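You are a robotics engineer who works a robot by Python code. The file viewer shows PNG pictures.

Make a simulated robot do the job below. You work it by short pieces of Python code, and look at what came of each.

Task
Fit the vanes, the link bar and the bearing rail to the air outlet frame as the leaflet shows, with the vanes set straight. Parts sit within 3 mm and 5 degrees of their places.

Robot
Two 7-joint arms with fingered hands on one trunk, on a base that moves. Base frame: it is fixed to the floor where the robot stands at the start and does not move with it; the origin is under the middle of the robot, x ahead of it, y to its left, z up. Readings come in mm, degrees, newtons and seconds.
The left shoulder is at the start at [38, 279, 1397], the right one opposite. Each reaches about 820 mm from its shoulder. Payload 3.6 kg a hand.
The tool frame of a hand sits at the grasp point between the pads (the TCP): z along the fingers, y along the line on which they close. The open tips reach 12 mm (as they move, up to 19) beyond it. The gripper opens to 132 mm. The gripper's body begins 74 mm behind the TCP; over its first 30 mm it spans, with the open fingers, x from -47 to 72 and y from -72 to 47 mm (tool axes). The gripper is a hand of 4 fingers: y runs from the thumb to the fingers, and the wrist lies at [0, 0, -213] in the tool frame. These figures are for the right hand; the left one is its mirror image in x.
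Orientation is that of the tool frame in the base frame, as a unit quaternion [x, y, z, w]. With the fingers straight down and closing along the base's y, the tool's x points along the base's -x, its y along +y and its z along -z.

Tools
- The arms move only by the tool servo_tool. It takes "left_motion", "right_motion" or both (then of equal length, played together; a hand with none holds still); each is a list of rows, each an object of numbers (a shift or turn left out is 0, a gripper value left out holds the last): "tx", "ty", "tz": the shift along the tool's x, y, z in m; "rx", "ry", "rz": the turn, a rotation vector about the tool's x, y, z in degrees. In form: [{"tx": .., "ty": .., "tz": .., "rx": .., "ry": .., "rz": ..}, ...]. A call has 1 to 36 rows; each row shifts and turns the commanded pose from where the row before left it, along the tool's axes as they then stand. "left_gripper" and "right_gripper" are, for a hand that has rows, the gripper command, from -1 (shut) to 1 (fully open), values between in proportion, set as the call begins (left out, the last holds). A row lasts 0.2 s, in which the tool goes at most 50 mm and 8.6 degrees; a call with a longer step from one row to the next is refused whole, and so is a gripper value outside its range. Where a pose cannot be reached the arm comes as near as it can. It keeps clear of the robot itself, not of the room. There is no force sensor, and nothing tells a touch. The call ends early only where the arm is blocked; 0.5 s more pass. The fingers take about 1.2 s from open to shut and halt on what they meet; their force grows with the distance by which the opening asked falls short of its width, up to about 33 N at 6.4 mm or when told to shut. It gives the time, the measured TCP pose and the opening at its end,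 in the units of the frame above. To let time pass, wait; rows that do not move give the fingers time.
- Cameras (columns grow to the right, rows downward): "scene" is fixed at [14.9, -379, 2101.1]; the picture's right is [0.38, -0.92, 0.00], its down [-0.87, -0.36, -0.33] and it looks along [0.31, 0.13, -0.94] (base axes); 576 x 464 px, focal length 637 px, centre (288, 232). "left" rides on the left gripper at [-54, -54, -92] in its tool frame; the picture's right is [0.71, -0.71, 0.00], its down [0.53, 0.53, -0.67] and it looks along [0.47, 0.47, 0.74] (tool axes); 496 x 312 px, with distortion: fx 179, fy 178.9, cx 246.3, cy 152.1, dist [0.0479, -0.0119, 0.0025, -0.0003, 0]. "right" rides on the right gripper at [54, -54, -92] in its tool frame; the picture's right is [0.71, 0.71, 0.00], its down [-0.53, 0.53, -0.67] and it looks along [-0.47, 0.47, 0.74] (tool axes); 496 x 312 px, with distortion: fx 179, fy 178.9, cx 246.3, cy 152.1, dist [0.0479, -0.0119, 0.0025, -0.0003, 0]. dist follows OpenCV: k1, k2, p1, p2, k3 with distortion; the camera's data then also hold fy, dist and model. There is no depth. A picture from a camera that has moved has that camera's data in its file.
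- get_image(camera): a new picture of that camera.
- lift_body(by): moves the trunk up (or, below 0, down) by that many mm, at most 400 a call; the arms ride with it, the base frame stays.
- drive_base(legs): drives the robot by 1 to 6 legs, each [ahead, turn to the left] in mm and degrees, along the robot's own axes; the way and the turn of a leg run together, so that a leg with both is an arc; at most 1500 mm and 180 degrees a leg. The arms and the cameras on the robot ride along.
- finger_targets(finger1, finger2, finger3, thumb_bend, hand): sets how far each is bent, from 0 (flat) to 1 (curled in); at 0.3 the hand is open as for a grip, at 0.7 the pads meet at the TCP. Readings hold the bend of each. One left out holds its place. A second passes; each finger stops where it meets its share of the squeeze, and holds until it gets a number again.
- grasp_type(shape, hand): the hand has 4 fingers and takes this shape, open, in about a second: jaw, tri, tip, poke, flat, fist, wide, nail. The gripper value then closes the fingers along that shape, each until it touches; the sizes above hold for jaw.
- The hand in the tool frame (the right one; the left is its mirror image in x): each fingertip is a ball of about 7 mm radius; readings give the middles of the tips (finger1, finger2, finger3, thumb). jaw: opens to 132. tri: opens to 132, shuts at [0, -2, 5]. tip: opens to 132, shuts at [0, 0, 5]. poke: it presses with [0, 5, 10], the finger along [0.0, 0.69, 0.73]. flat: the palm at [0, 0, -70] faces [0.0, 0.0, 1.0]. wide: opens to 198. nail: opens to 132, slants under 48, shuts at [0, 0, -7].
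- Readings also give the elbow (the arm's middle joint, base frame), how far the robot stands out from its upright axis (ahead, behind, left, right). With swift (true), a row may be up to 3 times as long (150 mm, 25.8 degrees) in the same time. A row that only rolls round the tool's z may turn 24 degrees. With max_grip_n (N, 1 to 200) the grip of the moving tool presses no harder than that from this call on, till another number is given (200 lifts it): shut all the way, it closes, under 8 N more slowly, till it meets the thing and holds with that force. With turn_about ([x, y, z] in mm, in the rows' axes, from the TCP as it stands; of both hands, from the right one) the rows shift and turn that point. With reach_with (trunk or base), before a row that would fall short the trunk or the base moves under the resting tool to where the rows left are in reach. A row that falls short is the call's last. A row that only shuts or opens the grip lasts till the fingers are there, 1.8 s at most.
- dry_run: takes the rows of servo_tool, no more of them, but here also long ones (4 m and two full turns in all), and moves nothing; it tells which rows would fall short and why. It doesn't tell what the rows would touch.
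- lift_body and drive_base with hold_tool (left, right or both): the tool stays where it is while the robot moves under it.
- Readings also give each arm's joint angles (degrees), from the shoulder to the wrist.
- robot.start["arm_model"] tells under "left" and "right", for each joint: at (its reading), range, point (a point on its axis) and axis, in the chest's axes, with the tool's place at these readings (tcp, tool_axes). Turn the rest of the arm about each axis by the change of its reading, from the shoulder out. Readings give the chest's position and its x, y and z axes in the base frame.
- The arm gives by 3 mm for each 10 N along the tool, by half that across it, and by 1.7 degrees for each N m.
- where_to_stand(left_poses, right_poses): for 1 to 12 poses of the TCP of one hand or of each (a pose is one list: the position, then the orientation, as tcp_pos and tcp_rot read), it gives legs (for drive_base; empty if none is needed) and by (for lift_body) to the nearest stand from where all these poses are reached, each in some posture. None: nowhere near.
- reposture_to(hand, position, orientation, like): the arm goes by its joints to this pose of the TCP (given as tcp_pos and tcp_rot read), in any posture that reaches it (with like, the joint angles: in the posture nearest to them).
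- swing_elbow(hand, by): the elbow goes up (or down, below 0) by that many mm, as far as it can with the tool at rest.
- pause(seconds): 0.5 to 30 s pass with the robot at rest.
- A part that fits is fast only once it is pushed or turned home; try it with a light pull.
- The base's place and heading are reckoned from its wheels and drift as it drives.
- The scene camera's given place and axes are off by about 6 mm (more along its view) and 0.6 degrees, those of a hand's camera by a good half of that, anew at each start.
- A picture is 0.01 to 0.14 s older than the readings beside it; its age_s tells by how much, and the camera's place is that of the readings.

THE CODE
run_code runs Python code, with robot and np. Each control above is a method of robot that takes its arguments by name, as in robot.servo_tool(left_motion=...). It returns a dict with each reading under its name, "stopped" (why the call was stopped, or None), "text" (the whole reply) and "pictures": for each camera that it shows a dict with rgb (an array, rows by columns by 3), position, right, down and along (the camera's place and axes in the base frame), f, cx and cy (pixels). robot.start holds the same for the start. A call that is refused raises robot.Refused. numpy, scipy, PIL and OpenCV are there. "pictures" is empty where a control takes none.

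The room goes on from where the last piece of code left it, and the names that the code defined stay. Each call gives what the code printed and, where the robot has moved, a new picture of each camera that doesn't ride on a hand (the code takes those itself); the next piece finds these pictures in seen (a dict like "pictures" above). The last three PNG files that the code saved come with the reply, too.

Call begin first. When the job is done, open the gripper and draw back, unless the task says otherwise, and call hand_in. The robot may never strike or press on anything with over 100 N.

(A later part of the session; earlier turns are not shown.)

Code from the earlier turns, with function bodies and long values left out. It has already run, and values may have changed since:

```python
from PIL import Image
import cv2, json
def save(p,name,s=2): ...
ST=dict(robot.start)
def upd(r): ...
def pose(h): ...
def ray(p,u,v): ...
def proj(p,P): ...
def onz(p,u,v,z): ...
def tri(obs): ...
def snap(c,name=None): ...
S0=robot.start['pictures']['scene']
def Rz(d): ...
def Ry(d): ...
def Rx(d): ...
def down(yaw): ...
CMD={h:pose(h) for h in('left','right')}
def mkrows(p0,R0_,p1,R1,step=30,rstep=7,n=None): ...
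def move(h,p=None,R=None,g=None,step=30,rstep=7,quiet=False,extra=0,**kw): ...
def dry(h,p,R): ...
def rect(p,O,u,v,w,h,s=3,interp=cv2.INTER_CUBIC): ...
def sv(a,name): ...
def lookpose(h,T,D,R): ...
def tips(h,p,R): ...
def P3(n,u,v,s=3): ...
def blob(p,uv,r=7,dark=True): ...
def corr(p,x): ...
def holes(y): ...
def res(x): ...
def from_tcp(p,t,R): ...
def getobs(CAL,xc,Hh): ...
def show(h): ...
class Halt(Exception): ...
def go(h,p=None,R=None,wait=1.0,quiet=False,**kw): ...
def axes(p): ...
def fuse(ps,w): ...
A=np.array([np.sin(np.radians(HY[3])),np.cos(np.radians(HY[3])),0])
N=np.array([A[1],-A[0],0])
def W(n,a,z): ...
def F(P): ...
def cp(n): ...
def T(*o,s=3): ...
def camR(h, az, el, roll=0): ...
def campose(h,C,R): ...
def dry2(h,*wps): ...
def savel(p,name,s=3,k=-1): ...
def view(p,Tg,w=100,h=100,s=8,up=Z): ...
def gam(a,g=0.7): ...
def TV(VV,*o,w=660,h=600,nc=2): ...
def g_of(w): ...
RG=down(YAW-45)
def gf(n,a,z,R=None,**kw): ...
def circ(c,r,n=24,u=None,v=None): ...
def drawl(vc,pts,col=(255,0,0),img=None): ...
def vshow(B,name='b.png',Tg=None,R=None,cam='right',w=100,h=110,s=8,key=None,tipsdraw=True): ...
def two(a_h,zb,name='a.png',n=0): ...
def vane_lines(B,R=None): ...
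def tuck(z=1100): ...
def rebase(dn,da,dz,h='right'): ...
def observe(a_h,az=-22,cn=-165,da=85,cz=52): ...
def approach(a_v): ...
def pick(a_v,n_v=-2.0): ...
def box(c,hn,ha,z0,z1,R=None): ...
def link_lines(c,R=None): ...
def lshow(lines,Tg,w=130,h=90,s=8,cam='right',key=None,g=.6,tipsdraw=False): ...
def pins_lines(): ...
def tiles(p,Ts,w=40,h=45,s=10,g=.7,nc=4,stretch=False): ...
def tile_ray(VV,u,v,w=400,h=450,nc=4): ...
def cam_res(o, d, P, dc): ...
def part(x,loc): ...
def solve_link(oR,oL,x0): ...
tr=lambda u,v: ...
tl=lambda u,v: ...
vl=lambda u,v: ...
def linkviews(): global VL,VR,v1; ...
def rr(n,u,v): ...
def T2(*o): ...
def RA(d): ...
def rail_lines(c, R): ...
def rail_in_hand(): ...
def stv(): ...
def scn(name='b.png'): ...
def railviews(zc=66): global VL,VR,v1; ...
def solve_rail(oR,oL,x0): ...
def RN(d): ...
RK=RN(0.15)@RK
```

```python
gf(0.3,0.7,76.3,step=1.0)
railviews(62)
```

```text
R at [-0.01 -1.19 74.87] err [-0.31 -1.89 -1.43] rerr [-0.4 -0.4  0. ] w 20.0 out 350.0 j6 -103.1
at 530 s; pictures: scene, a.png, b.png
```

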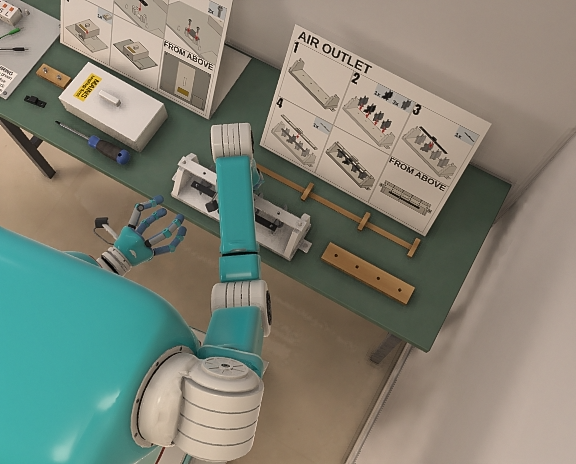

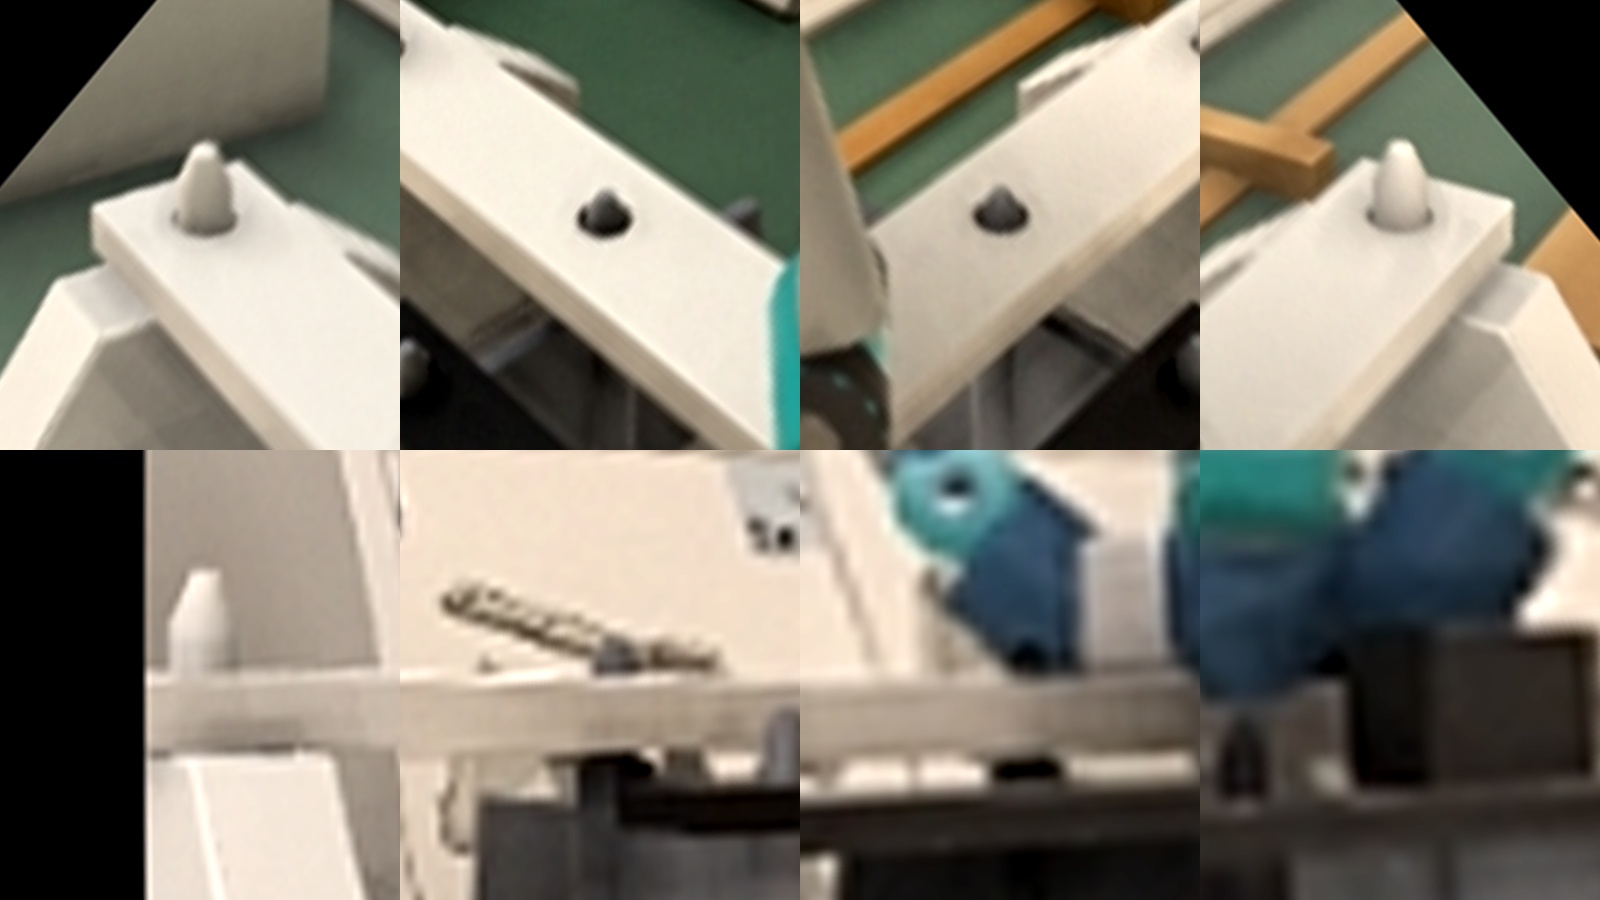

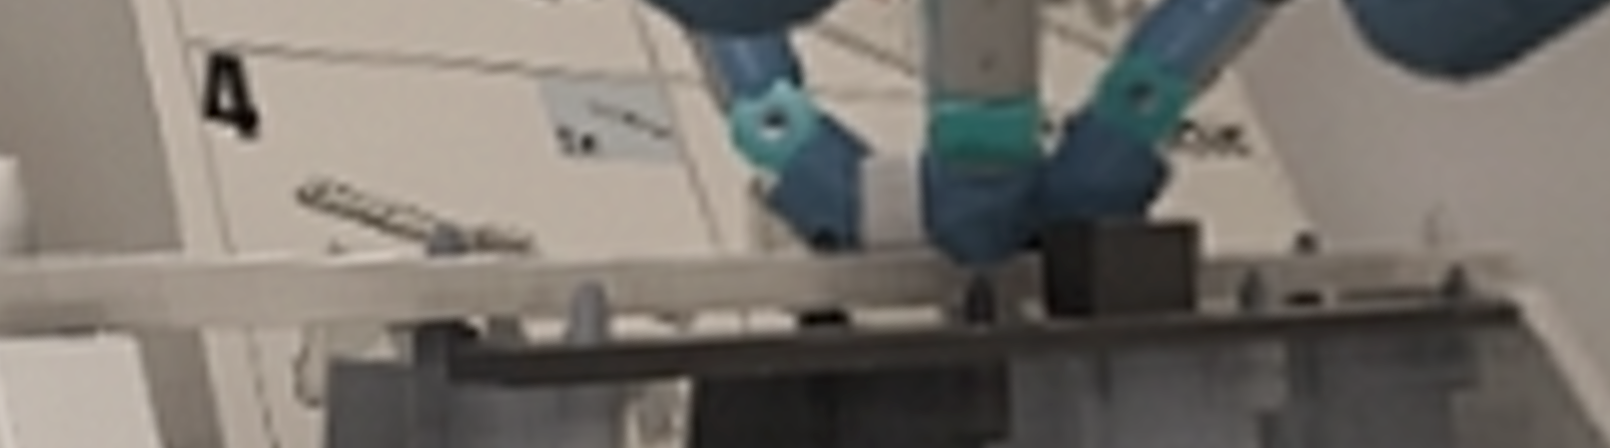

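```python
def endview():
    q=snap('left'); return gam(view(q,W(0,128,64),45,30,12)['rgb'],1.0)
ims=[]
gf(0.3,1.2,72.3,step=1.0); ims.append(endview()); print(ST['right_fingertips'])
gf(0.3,1.2,75.8,step=1.0); ims.append(endview())
gf(0.3,1.2,77.8,step=1.0); ims.append(endview())
sv(np.hstack(ims),'a.png')
```

```text
R at [-0.01 -1.19 74.77] err [-0.31 -2.39  2.47] rerr [-0.4 -0.5  0. ] w 20.0 out 351.0 j6 -103.0
[[15.2, 0.0, 4.0], [-0.3, 16.4, 3.4], [-15.7, 0.5, 4.6], [0.1, -13.8, 4.0]]
R at [-0.01 -1.19 74.87] err [-0.31 -2.39 -0.93] rerr [-0.5 -0.3  0. ] w 20.0 out 350.0 j6 -103.2
R at [-0.01 -1.19 74.87] err [-0.31 -2.39 -2.93] rerr [-0.5 -0.3  0. ] w 20.0 out 350.0 j6 -103.3
at 537 s; pictures: scene, a.png
```

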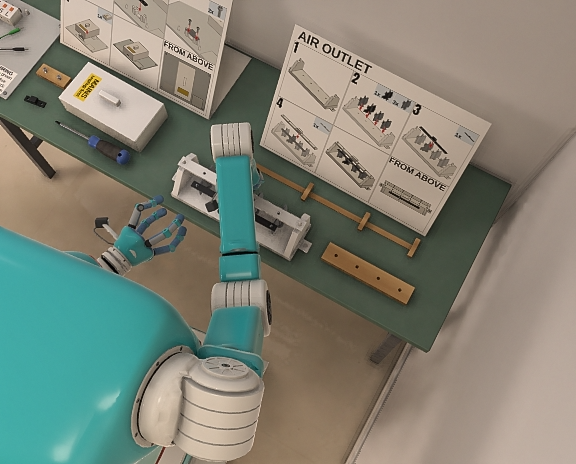

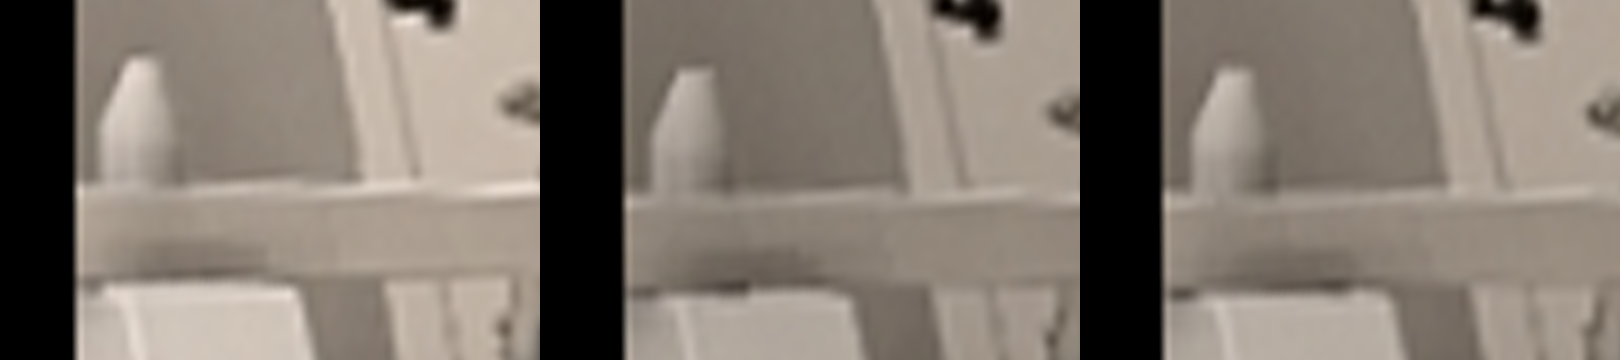

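```python
gf(0.3,0.5,76.4,step=1.0,wait=0.5)
gf(0.3,0.5,77,g=g_of(31),extra=4)
gf(0.3,0.5,125,step=8)
upd(robot.grasp_type(shape='wide',hand='right'))
gf(40,0,125,RG)
p=snap('right','Z0'); save(p,'a.png',3)
q=snap('left','Z1'); v1=view(q,W(0,35,45),250,110,6); sv(gam(v1['rgb'],.9),'b.png')
img=rect(cp(p),W(60,170,55),-A,-N,340,130,5)
def tp(l):
    f=F(l); return np.int32(np.round(np.stack([(170-f[:,1])*5,(60-f[:,0])*5],1)))
for l in link_lines(W(-30,0,55))[2:]: cv2.polylines(img,[tp(l)],False,(255,0,0),1)
sv(gam(img,.8),'c.png')
```

```text
R at [-0.01 -1.19 74.87] err [-0.31 -1.69 -1.53] rerr [-0.5 -0.3  0. ] w 20.0 out 350.0 j6 -103.2
R at [ 0.23  0.85 76.27] err [-0.07  0.35 -0.73] rerr [ 0. -0.  0.] w 31.8 out 350.0 j6 -103.1
R at [  0.55  -0.11 122.87] err [ 0.25 -0.61 -2.13] rerr [-0.1  0.   0. ] w 30.0 out 351.0 j6 -111.3
R at [ 38.94  -1.34 122.67] err [-1.06 -1.34 -2.33] rerr [ 0.1 -0.2 -0.1] w 195.6 out 352.0 j6 -107.0
at 546 s; pictures: scene, a.png, b.png, c.png
```

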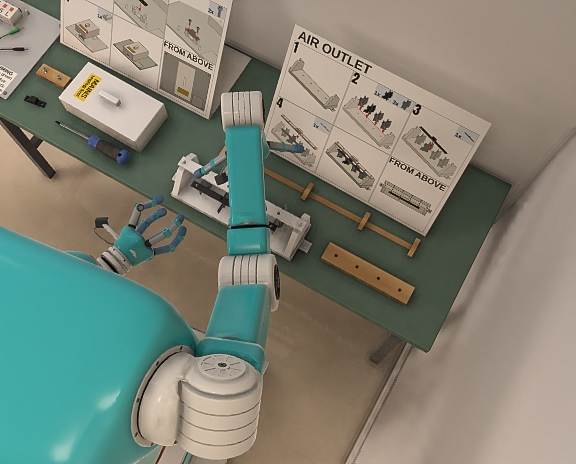

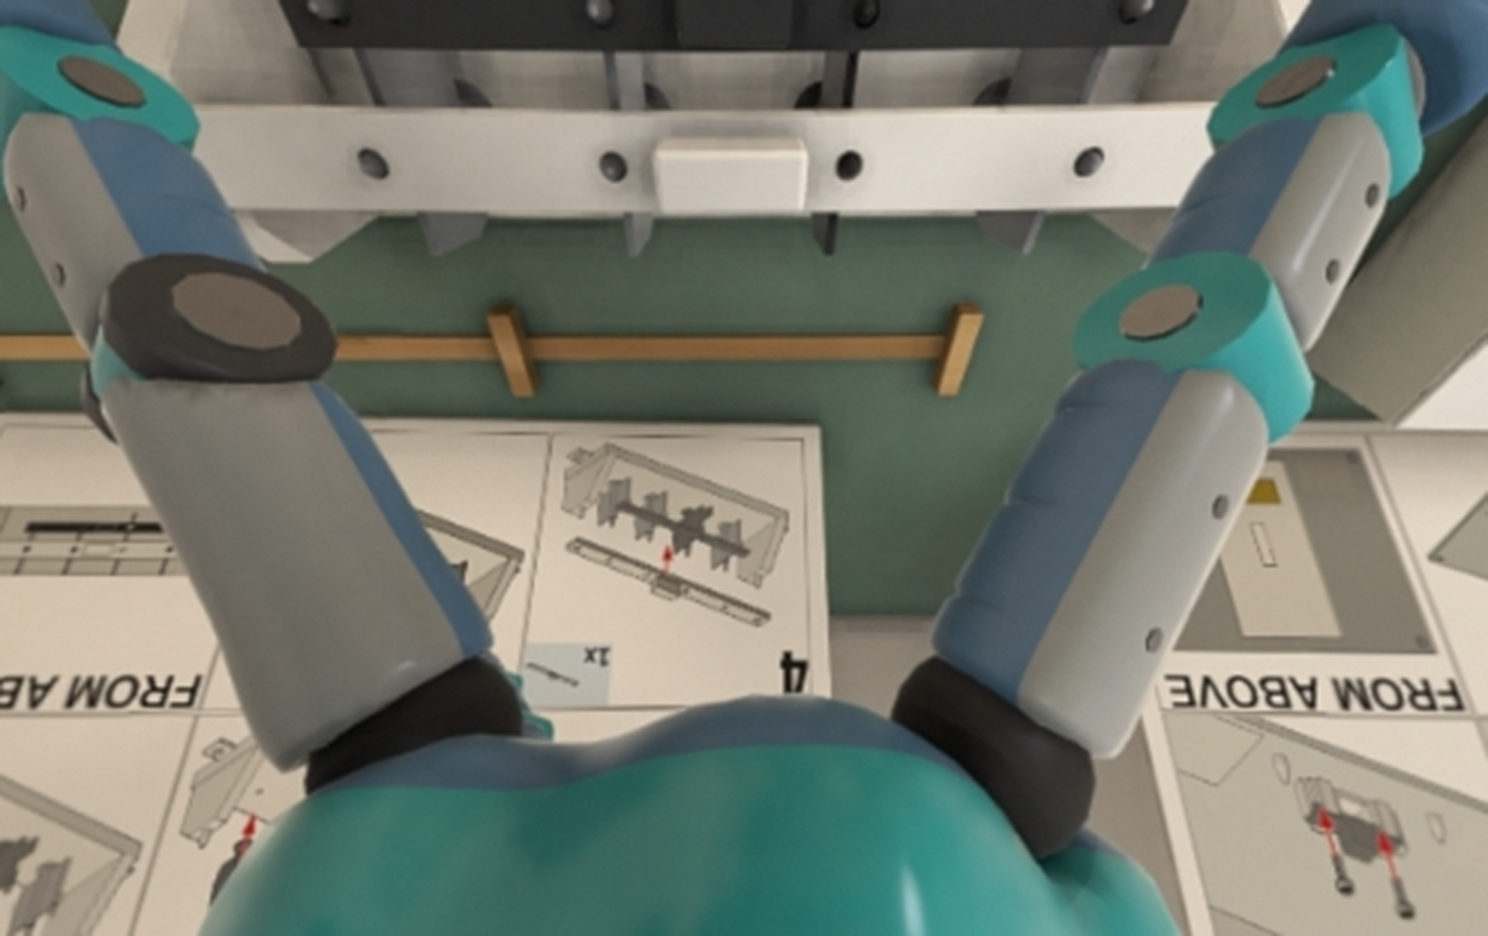

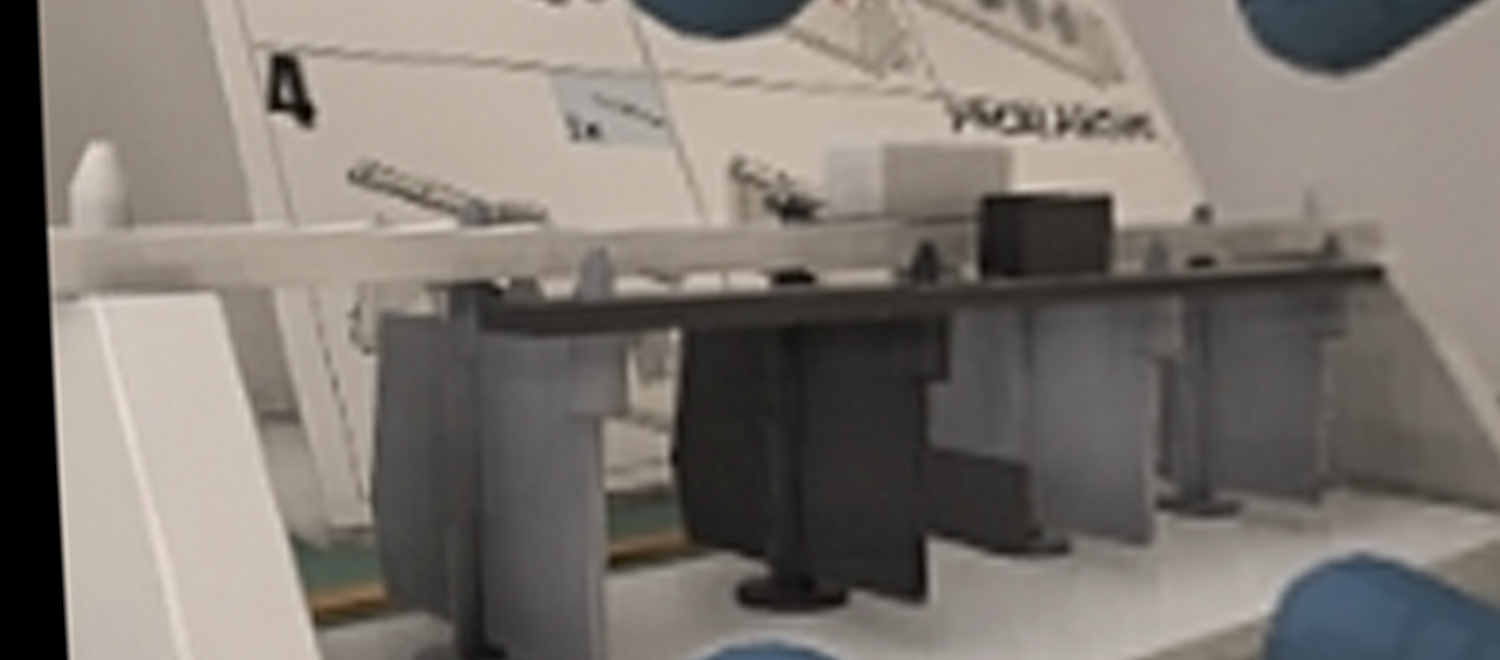

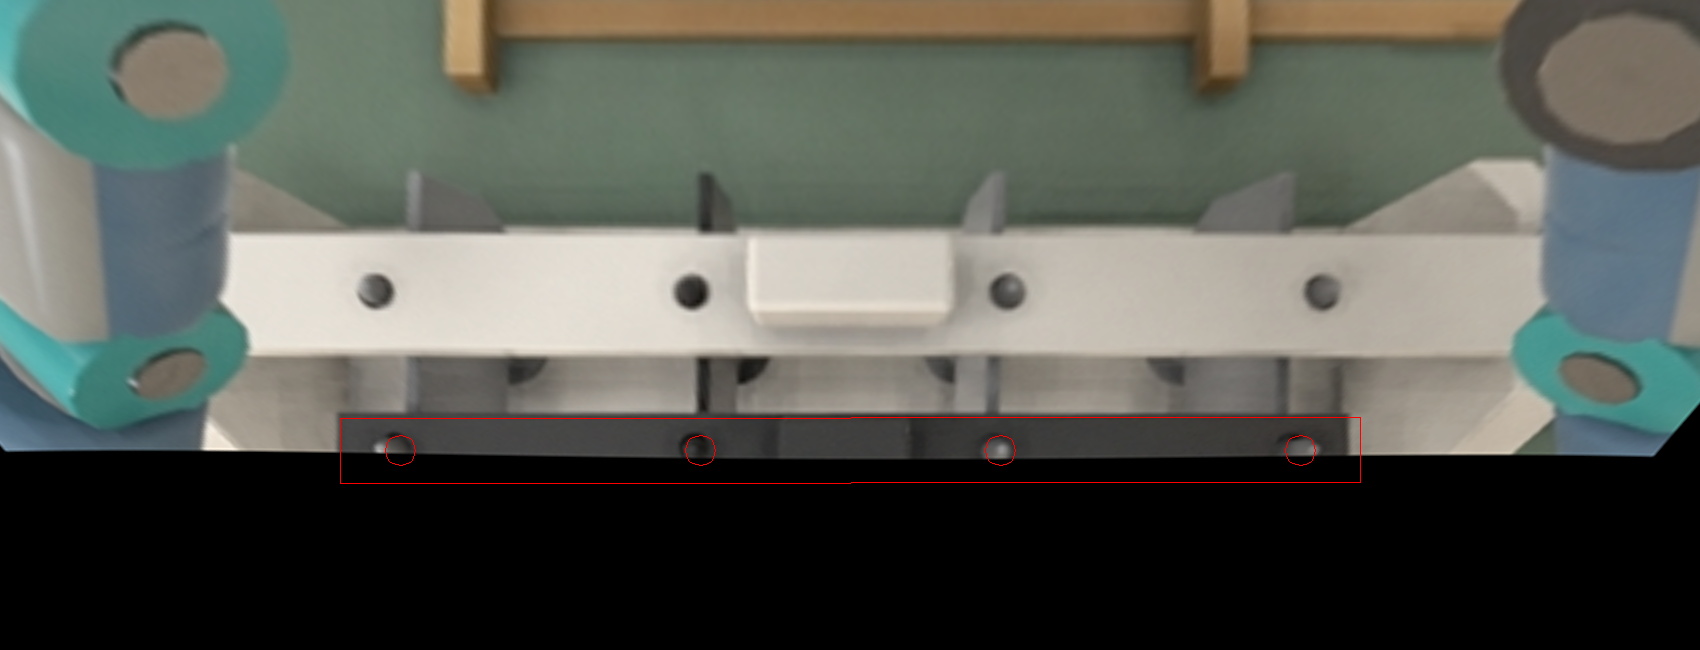

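```python
upd(robot.grasp_type(shape='jaw',hand='right'))
gf(-30.5,1.8,120,g=-1,max_grip_n=10,extra=4); print(ST['right_fingertips'])
def lv_():
    q=snap('left'); return gam(view(q,W(-25,30,68),200,45,8)['rgb'],.8)
gf(-30.5,1.8,87,step=6); ims=[lv_()]
gf(-30.5,1.8,82,step=1.5); ims.append(lv_())
sv(np.vstack(ims),'a.png')
```

```text
R at [-31.16  -0.53 118.37] err [-0.66 -2.33 -1.63] rerr [ 0.1 -0.2 -0.1] w 44.2 out 348.0 j6 -113.4
[[29.8, 0.9, 4.4], [0.0, 26.0, 4.3], [-25.7, 0.5, 4.7], [-0.2, -31.1, 4.9]]
R at [-28.74   1.    84.77] err [ 1.76 -0.8  -2.23] rerr [ 0.  -0.3 -0.1] w 0.1 out 348.0 j6 -107.3
R at [-29.66   1.89  82.57] err [0.84 0.09 0.57] rerr [ 0.1 -0.3  0.1] w 0.1 out 348.0 j6 -106.8
at 556 s; pictures: scene, a.png
```

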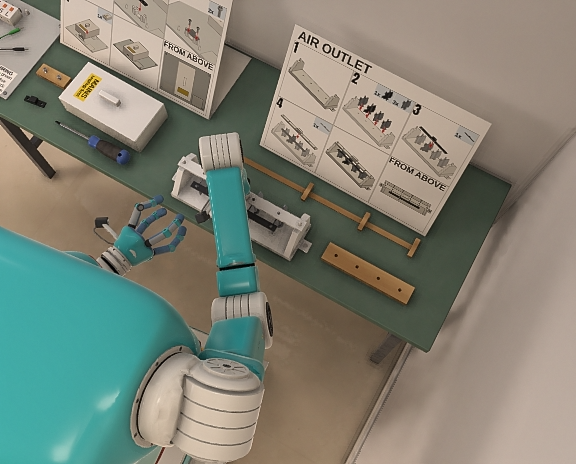

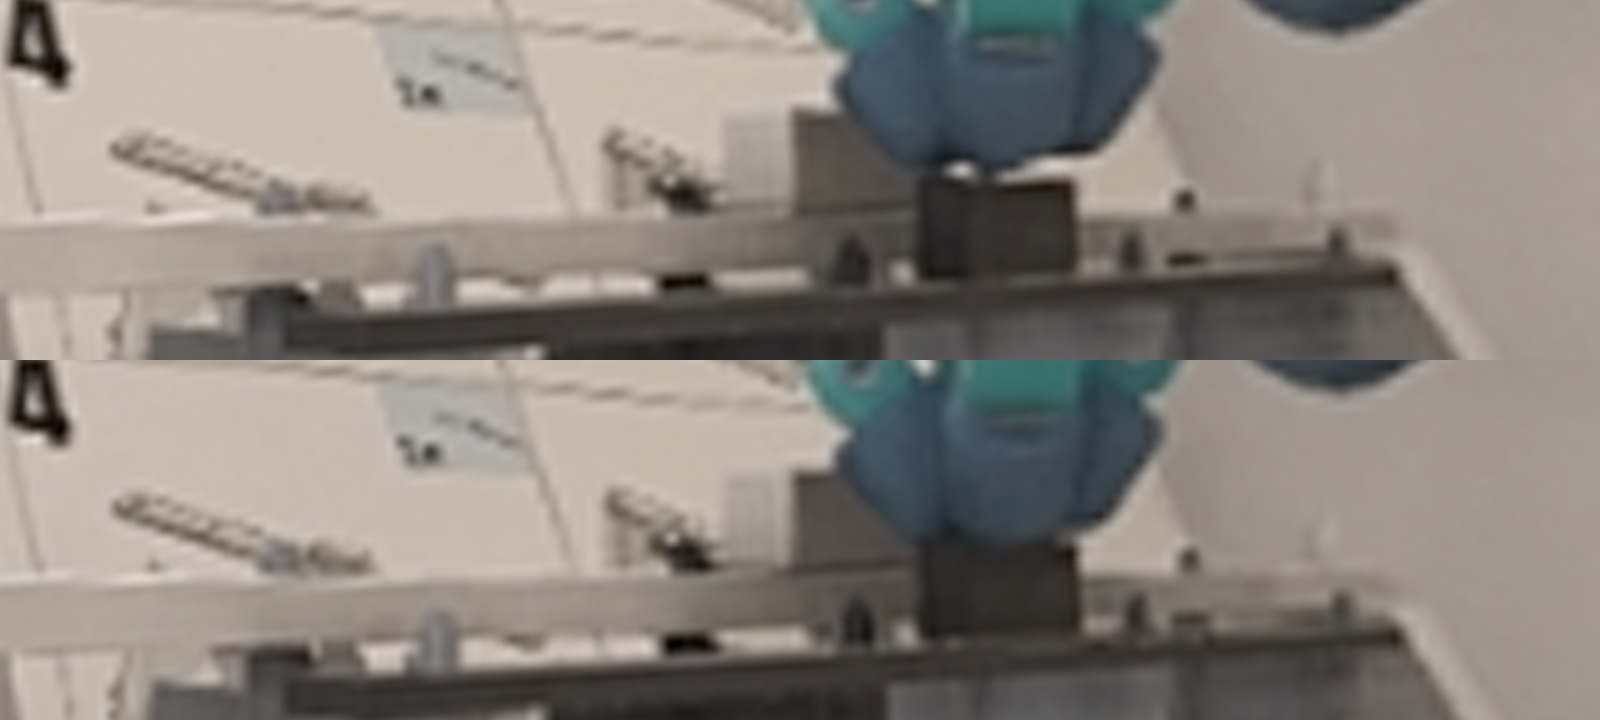

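```python
gf(-30.5,1.0,81.3,step=1.0); ims=[lv_()]
gf(-30.5,1.0,88,step=2,wait=0)
gf(-30.5,1.0,122,step=10,wait=0.5); ims.append(lv_())
sv(np.vstack(ims),'a.png')
upd(robot.grasp_type(shape='wide',hand='right'))
gf(5,-1,125)
p=snap('right','Z2'); save(p,'b.png',3)
img=rect(cp(p),W(60,170,55),-A,-N,340,130,5)
for l in link_lines(W(-30,0,55))[2:]: cv2.polylines(img,[tp(l)],False,(255,0,0),1)
sv(gam(img,.8),'c.png')
```

```text
R at [-30.71   1.45  82.17] err [-0.21  0.45  0.87] rerr [ 0.2 -0.5 -0. ] w 0.1 out 348.0 j6 -106.7
R at [-30.05   0.22  86.07] err [ 0.45 -0.78 -1.93] rerr [ 0.  -0.3 -0. ] w 0.1 out 348.0 j6 -107.6
R at [-30.08  -0.29 120.07] err [ 0.42 -1.29 -1.93] rerr [ 0.  -0.3 -0. ] w 0.1 out 348.0 j6 -113.6
R at [  4.22  -1.14 121.47] err [-0.78 -0.14 -3.53] rerr [ 0.  -0.3 -0.1] w 196.2 out 349.0 j6 -110.7
at 563 s; pictures: scene, a.png, b.png, c.png
```

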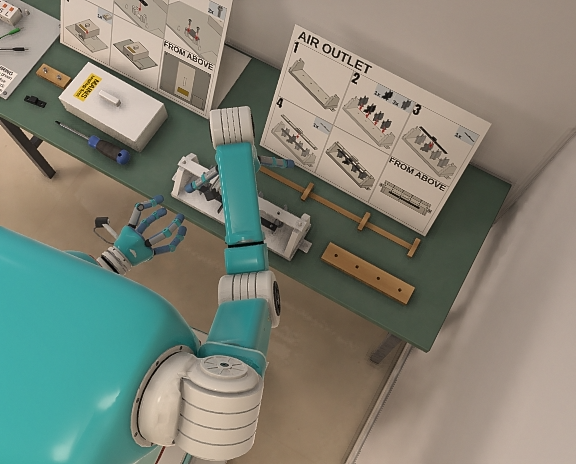

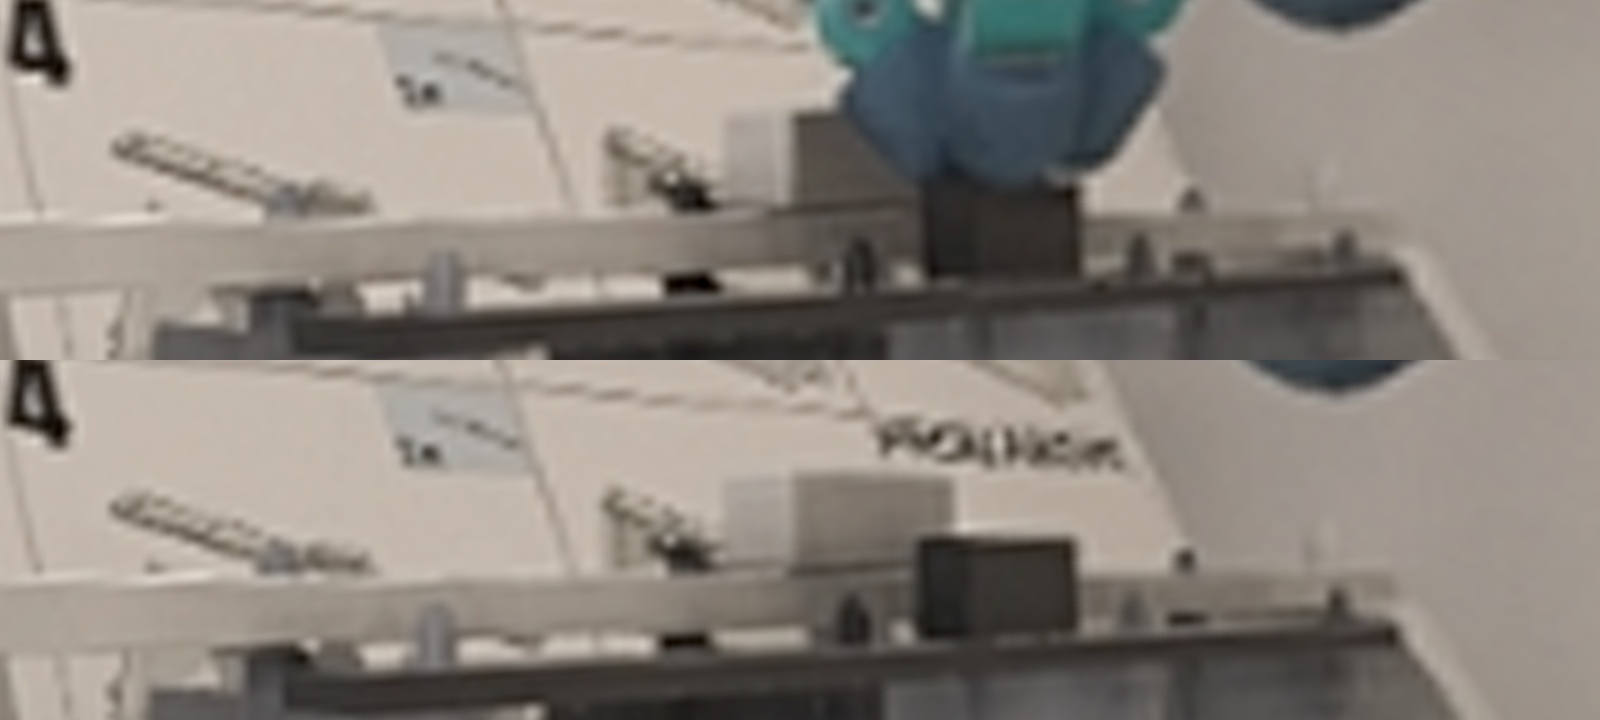

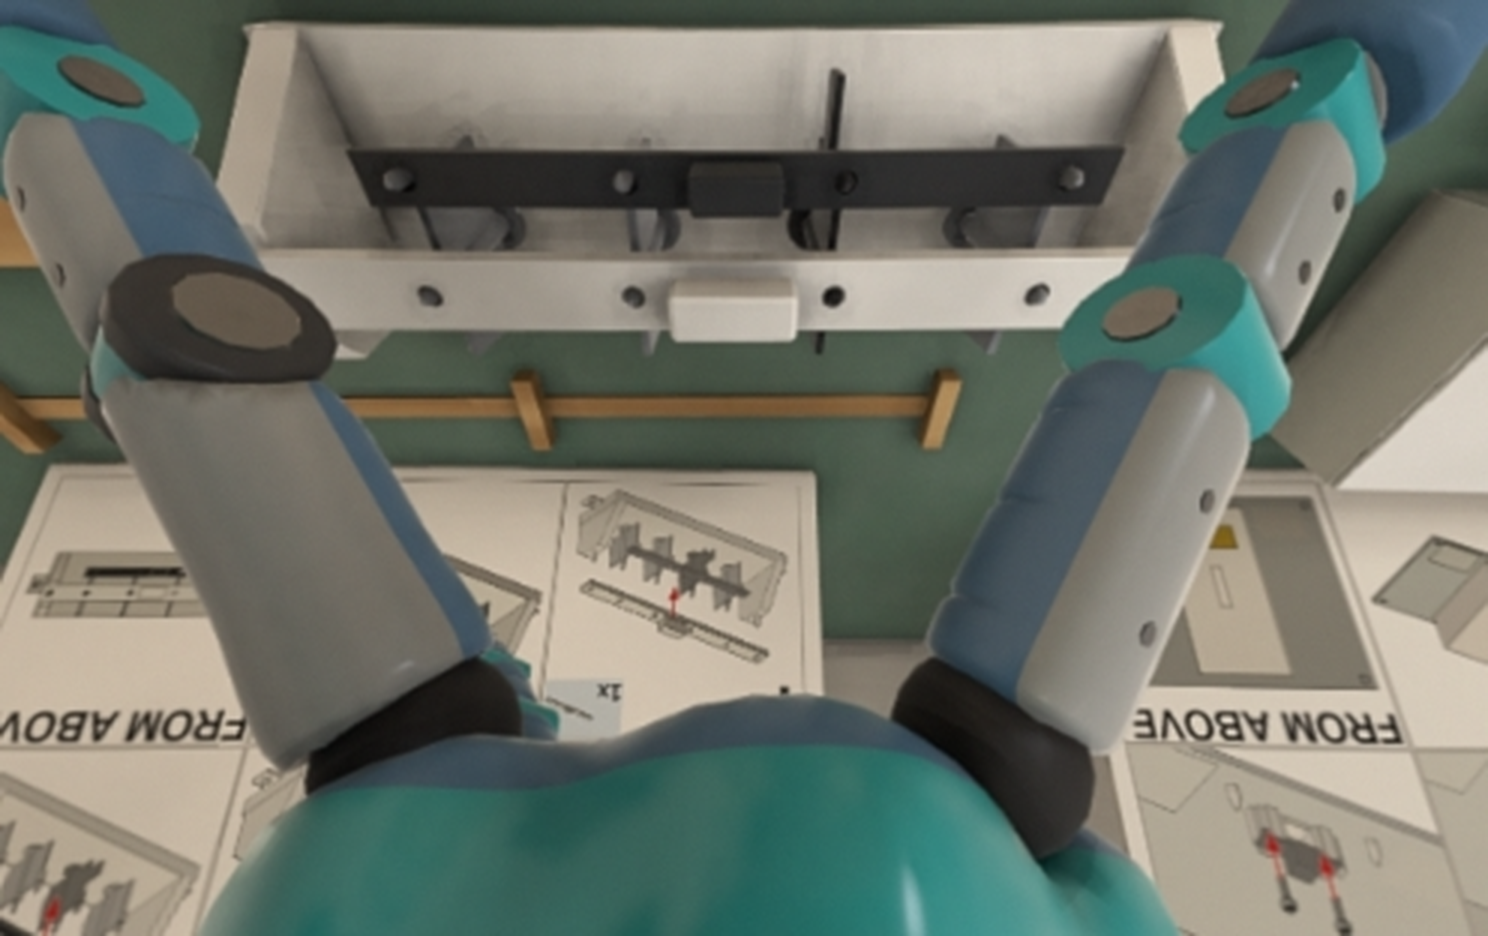

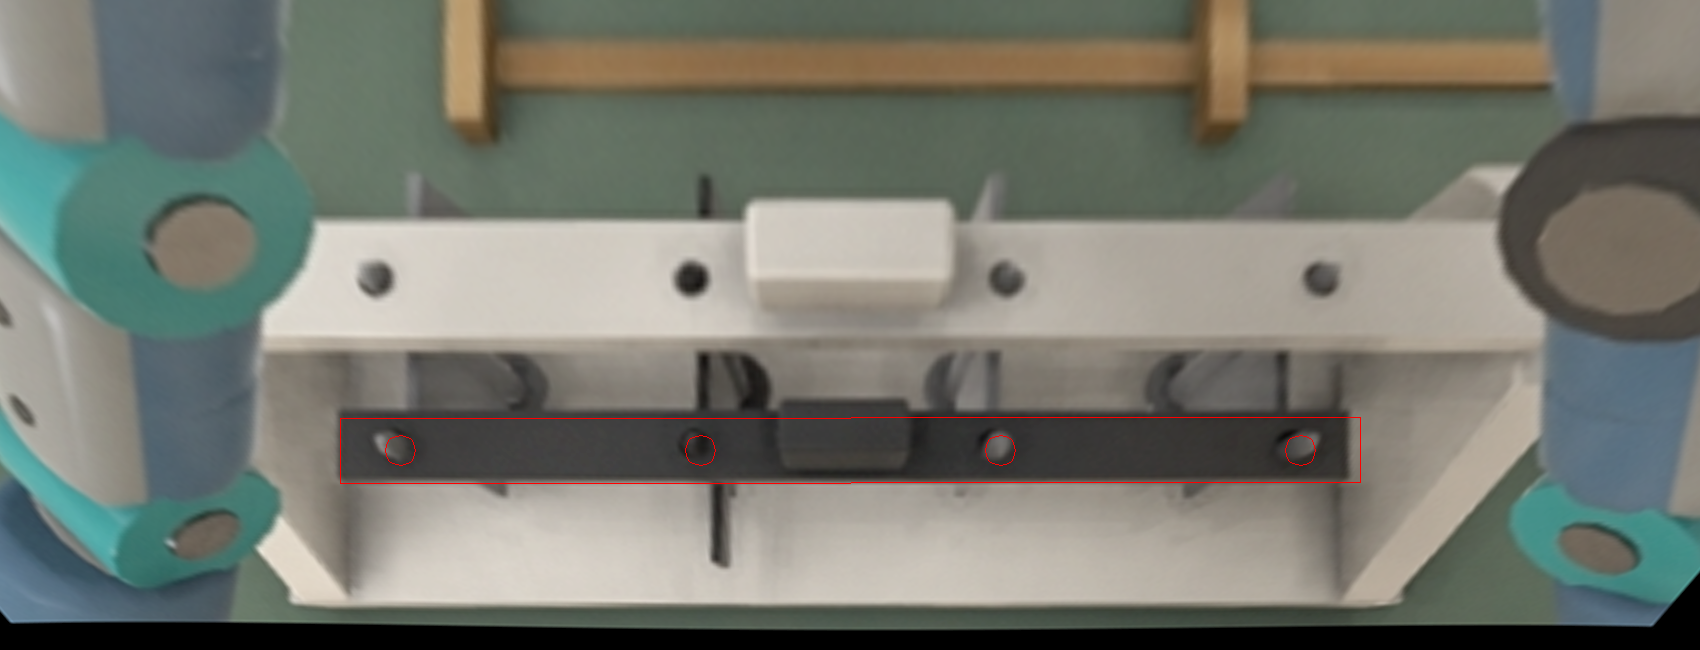

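```python
R=camR('left',-30,10,90); P=W(-170,230,130)
if dry2('left',(P,R)): go('left',P,R)
move('left',g=1,extra=3,max_grip_n=200)
Rb_=RA(-30)@RG
if dry2('right',(W(-20,-60,170),RA(-15)@RG),(W(-90,-130,200),Rb_)):
    gf(-20,-60,170,RA(-15)@RG,wait=0); gf(-70,-110,195,Rb_,wait=0)
upd(robot.grasp_type(shape='jaw',hand='right')); upd(robot.pause(seconds=3)); print(ST['stands out'],ST['left_gripper_width'],ST['right_gripper_width'])
S=snap('scene')
sv(np.hstack([np.array(Image.fromarray(x['rgb'][80:330,20:500]).resize((960,500),Image.LANCZOS)) for x in (S0,S)]),'a.png')
save(snap('right'),'b.png',3)
```

```text
2 every row is in reach
left pos [313.2 153.3 943.7] err [-1.23 -3.79 -2.03] rerr [ 0.1 -0.1 -0. ] w 65.5 j [ -6.  47. -60. 118. -82. -32. -30.] out 349.0 stop None
left pos [313.2 153.3 943.8] err [-1.23 -3.79 -1.93] rerr [ 0.1 -0.1 -0. ] w 131.5 j [ -6.  47. -60. 118. -82. -32. -30.] out 349.0 stop None
3 every row is in reach
R at [-22.64 -58.71 169.07] err [-2.64  1.29 -0.93] rerr [ 0.  -0.2 -0.1] w 196.4 out 346.0 j6 -114.8
R at [ -71.62 -109.9   195.87] err [-1.62  0.1   0.87] rerr [ 0.  -0.1 -0. ] w 196.4 out 402.0 j6 -110.6
[433.0, 259.0, 567.0, 402.0] 131.5 131.7
at 574 s; pictures: scene, a.png, b.png
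```

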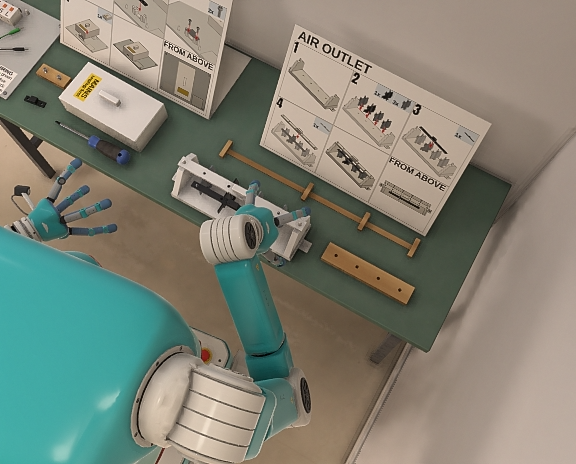

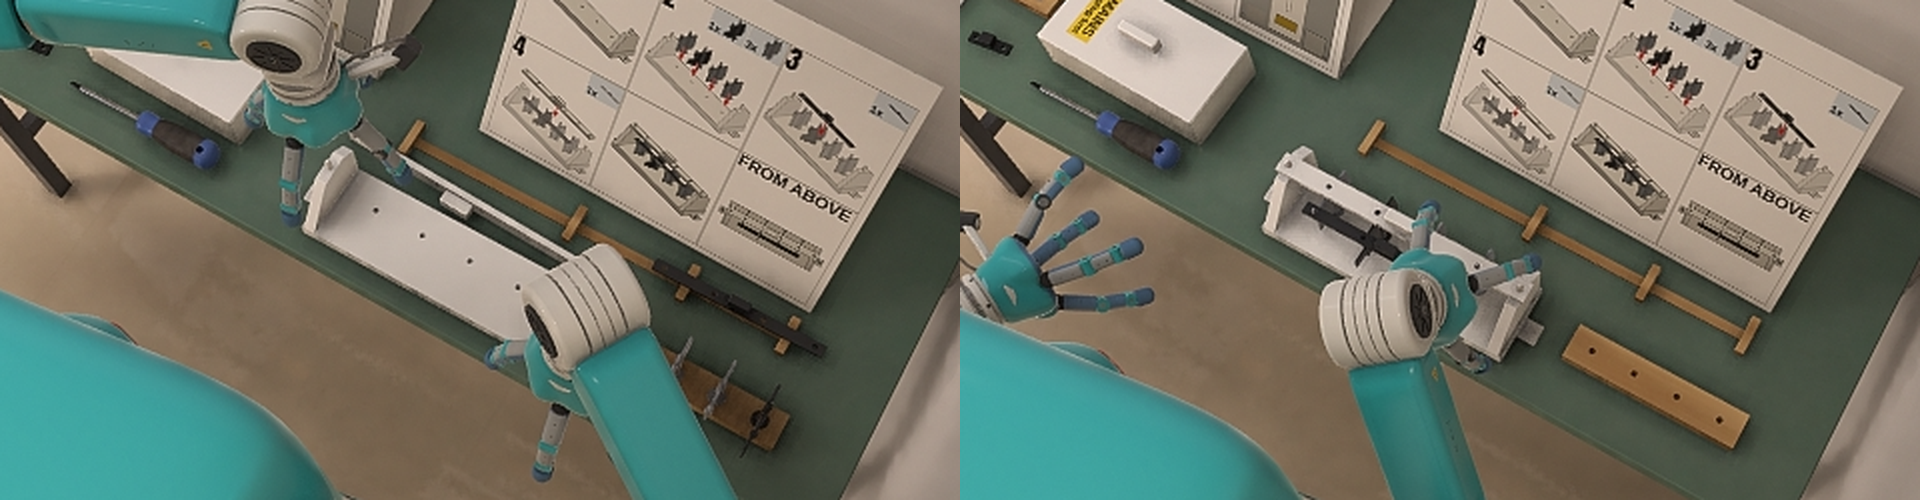

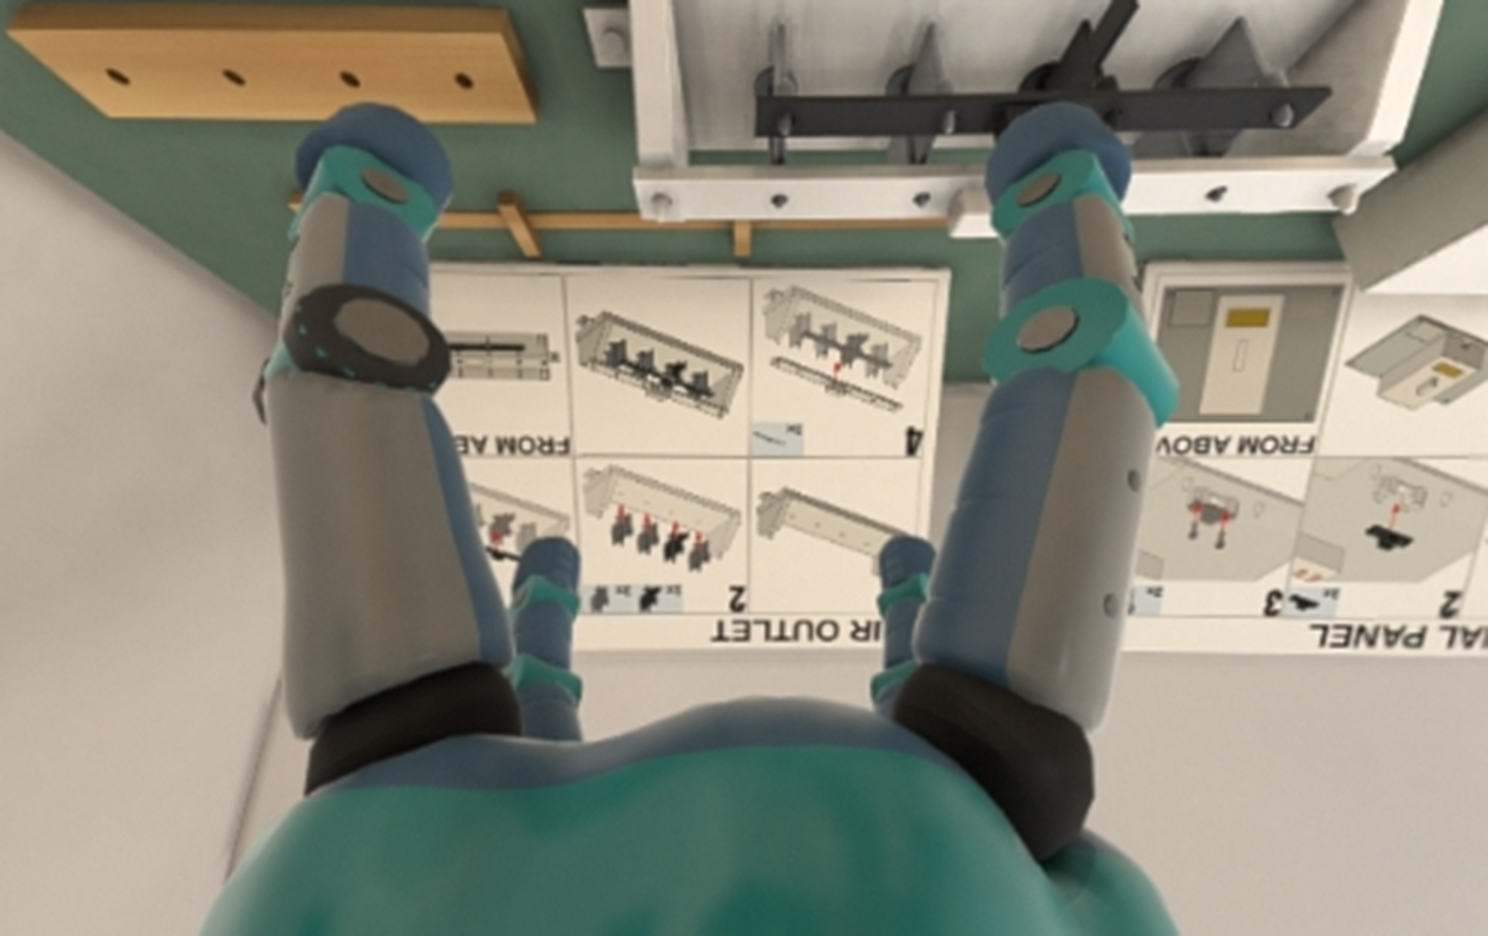

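Request:
hand_in()

```text
Handed in.
```

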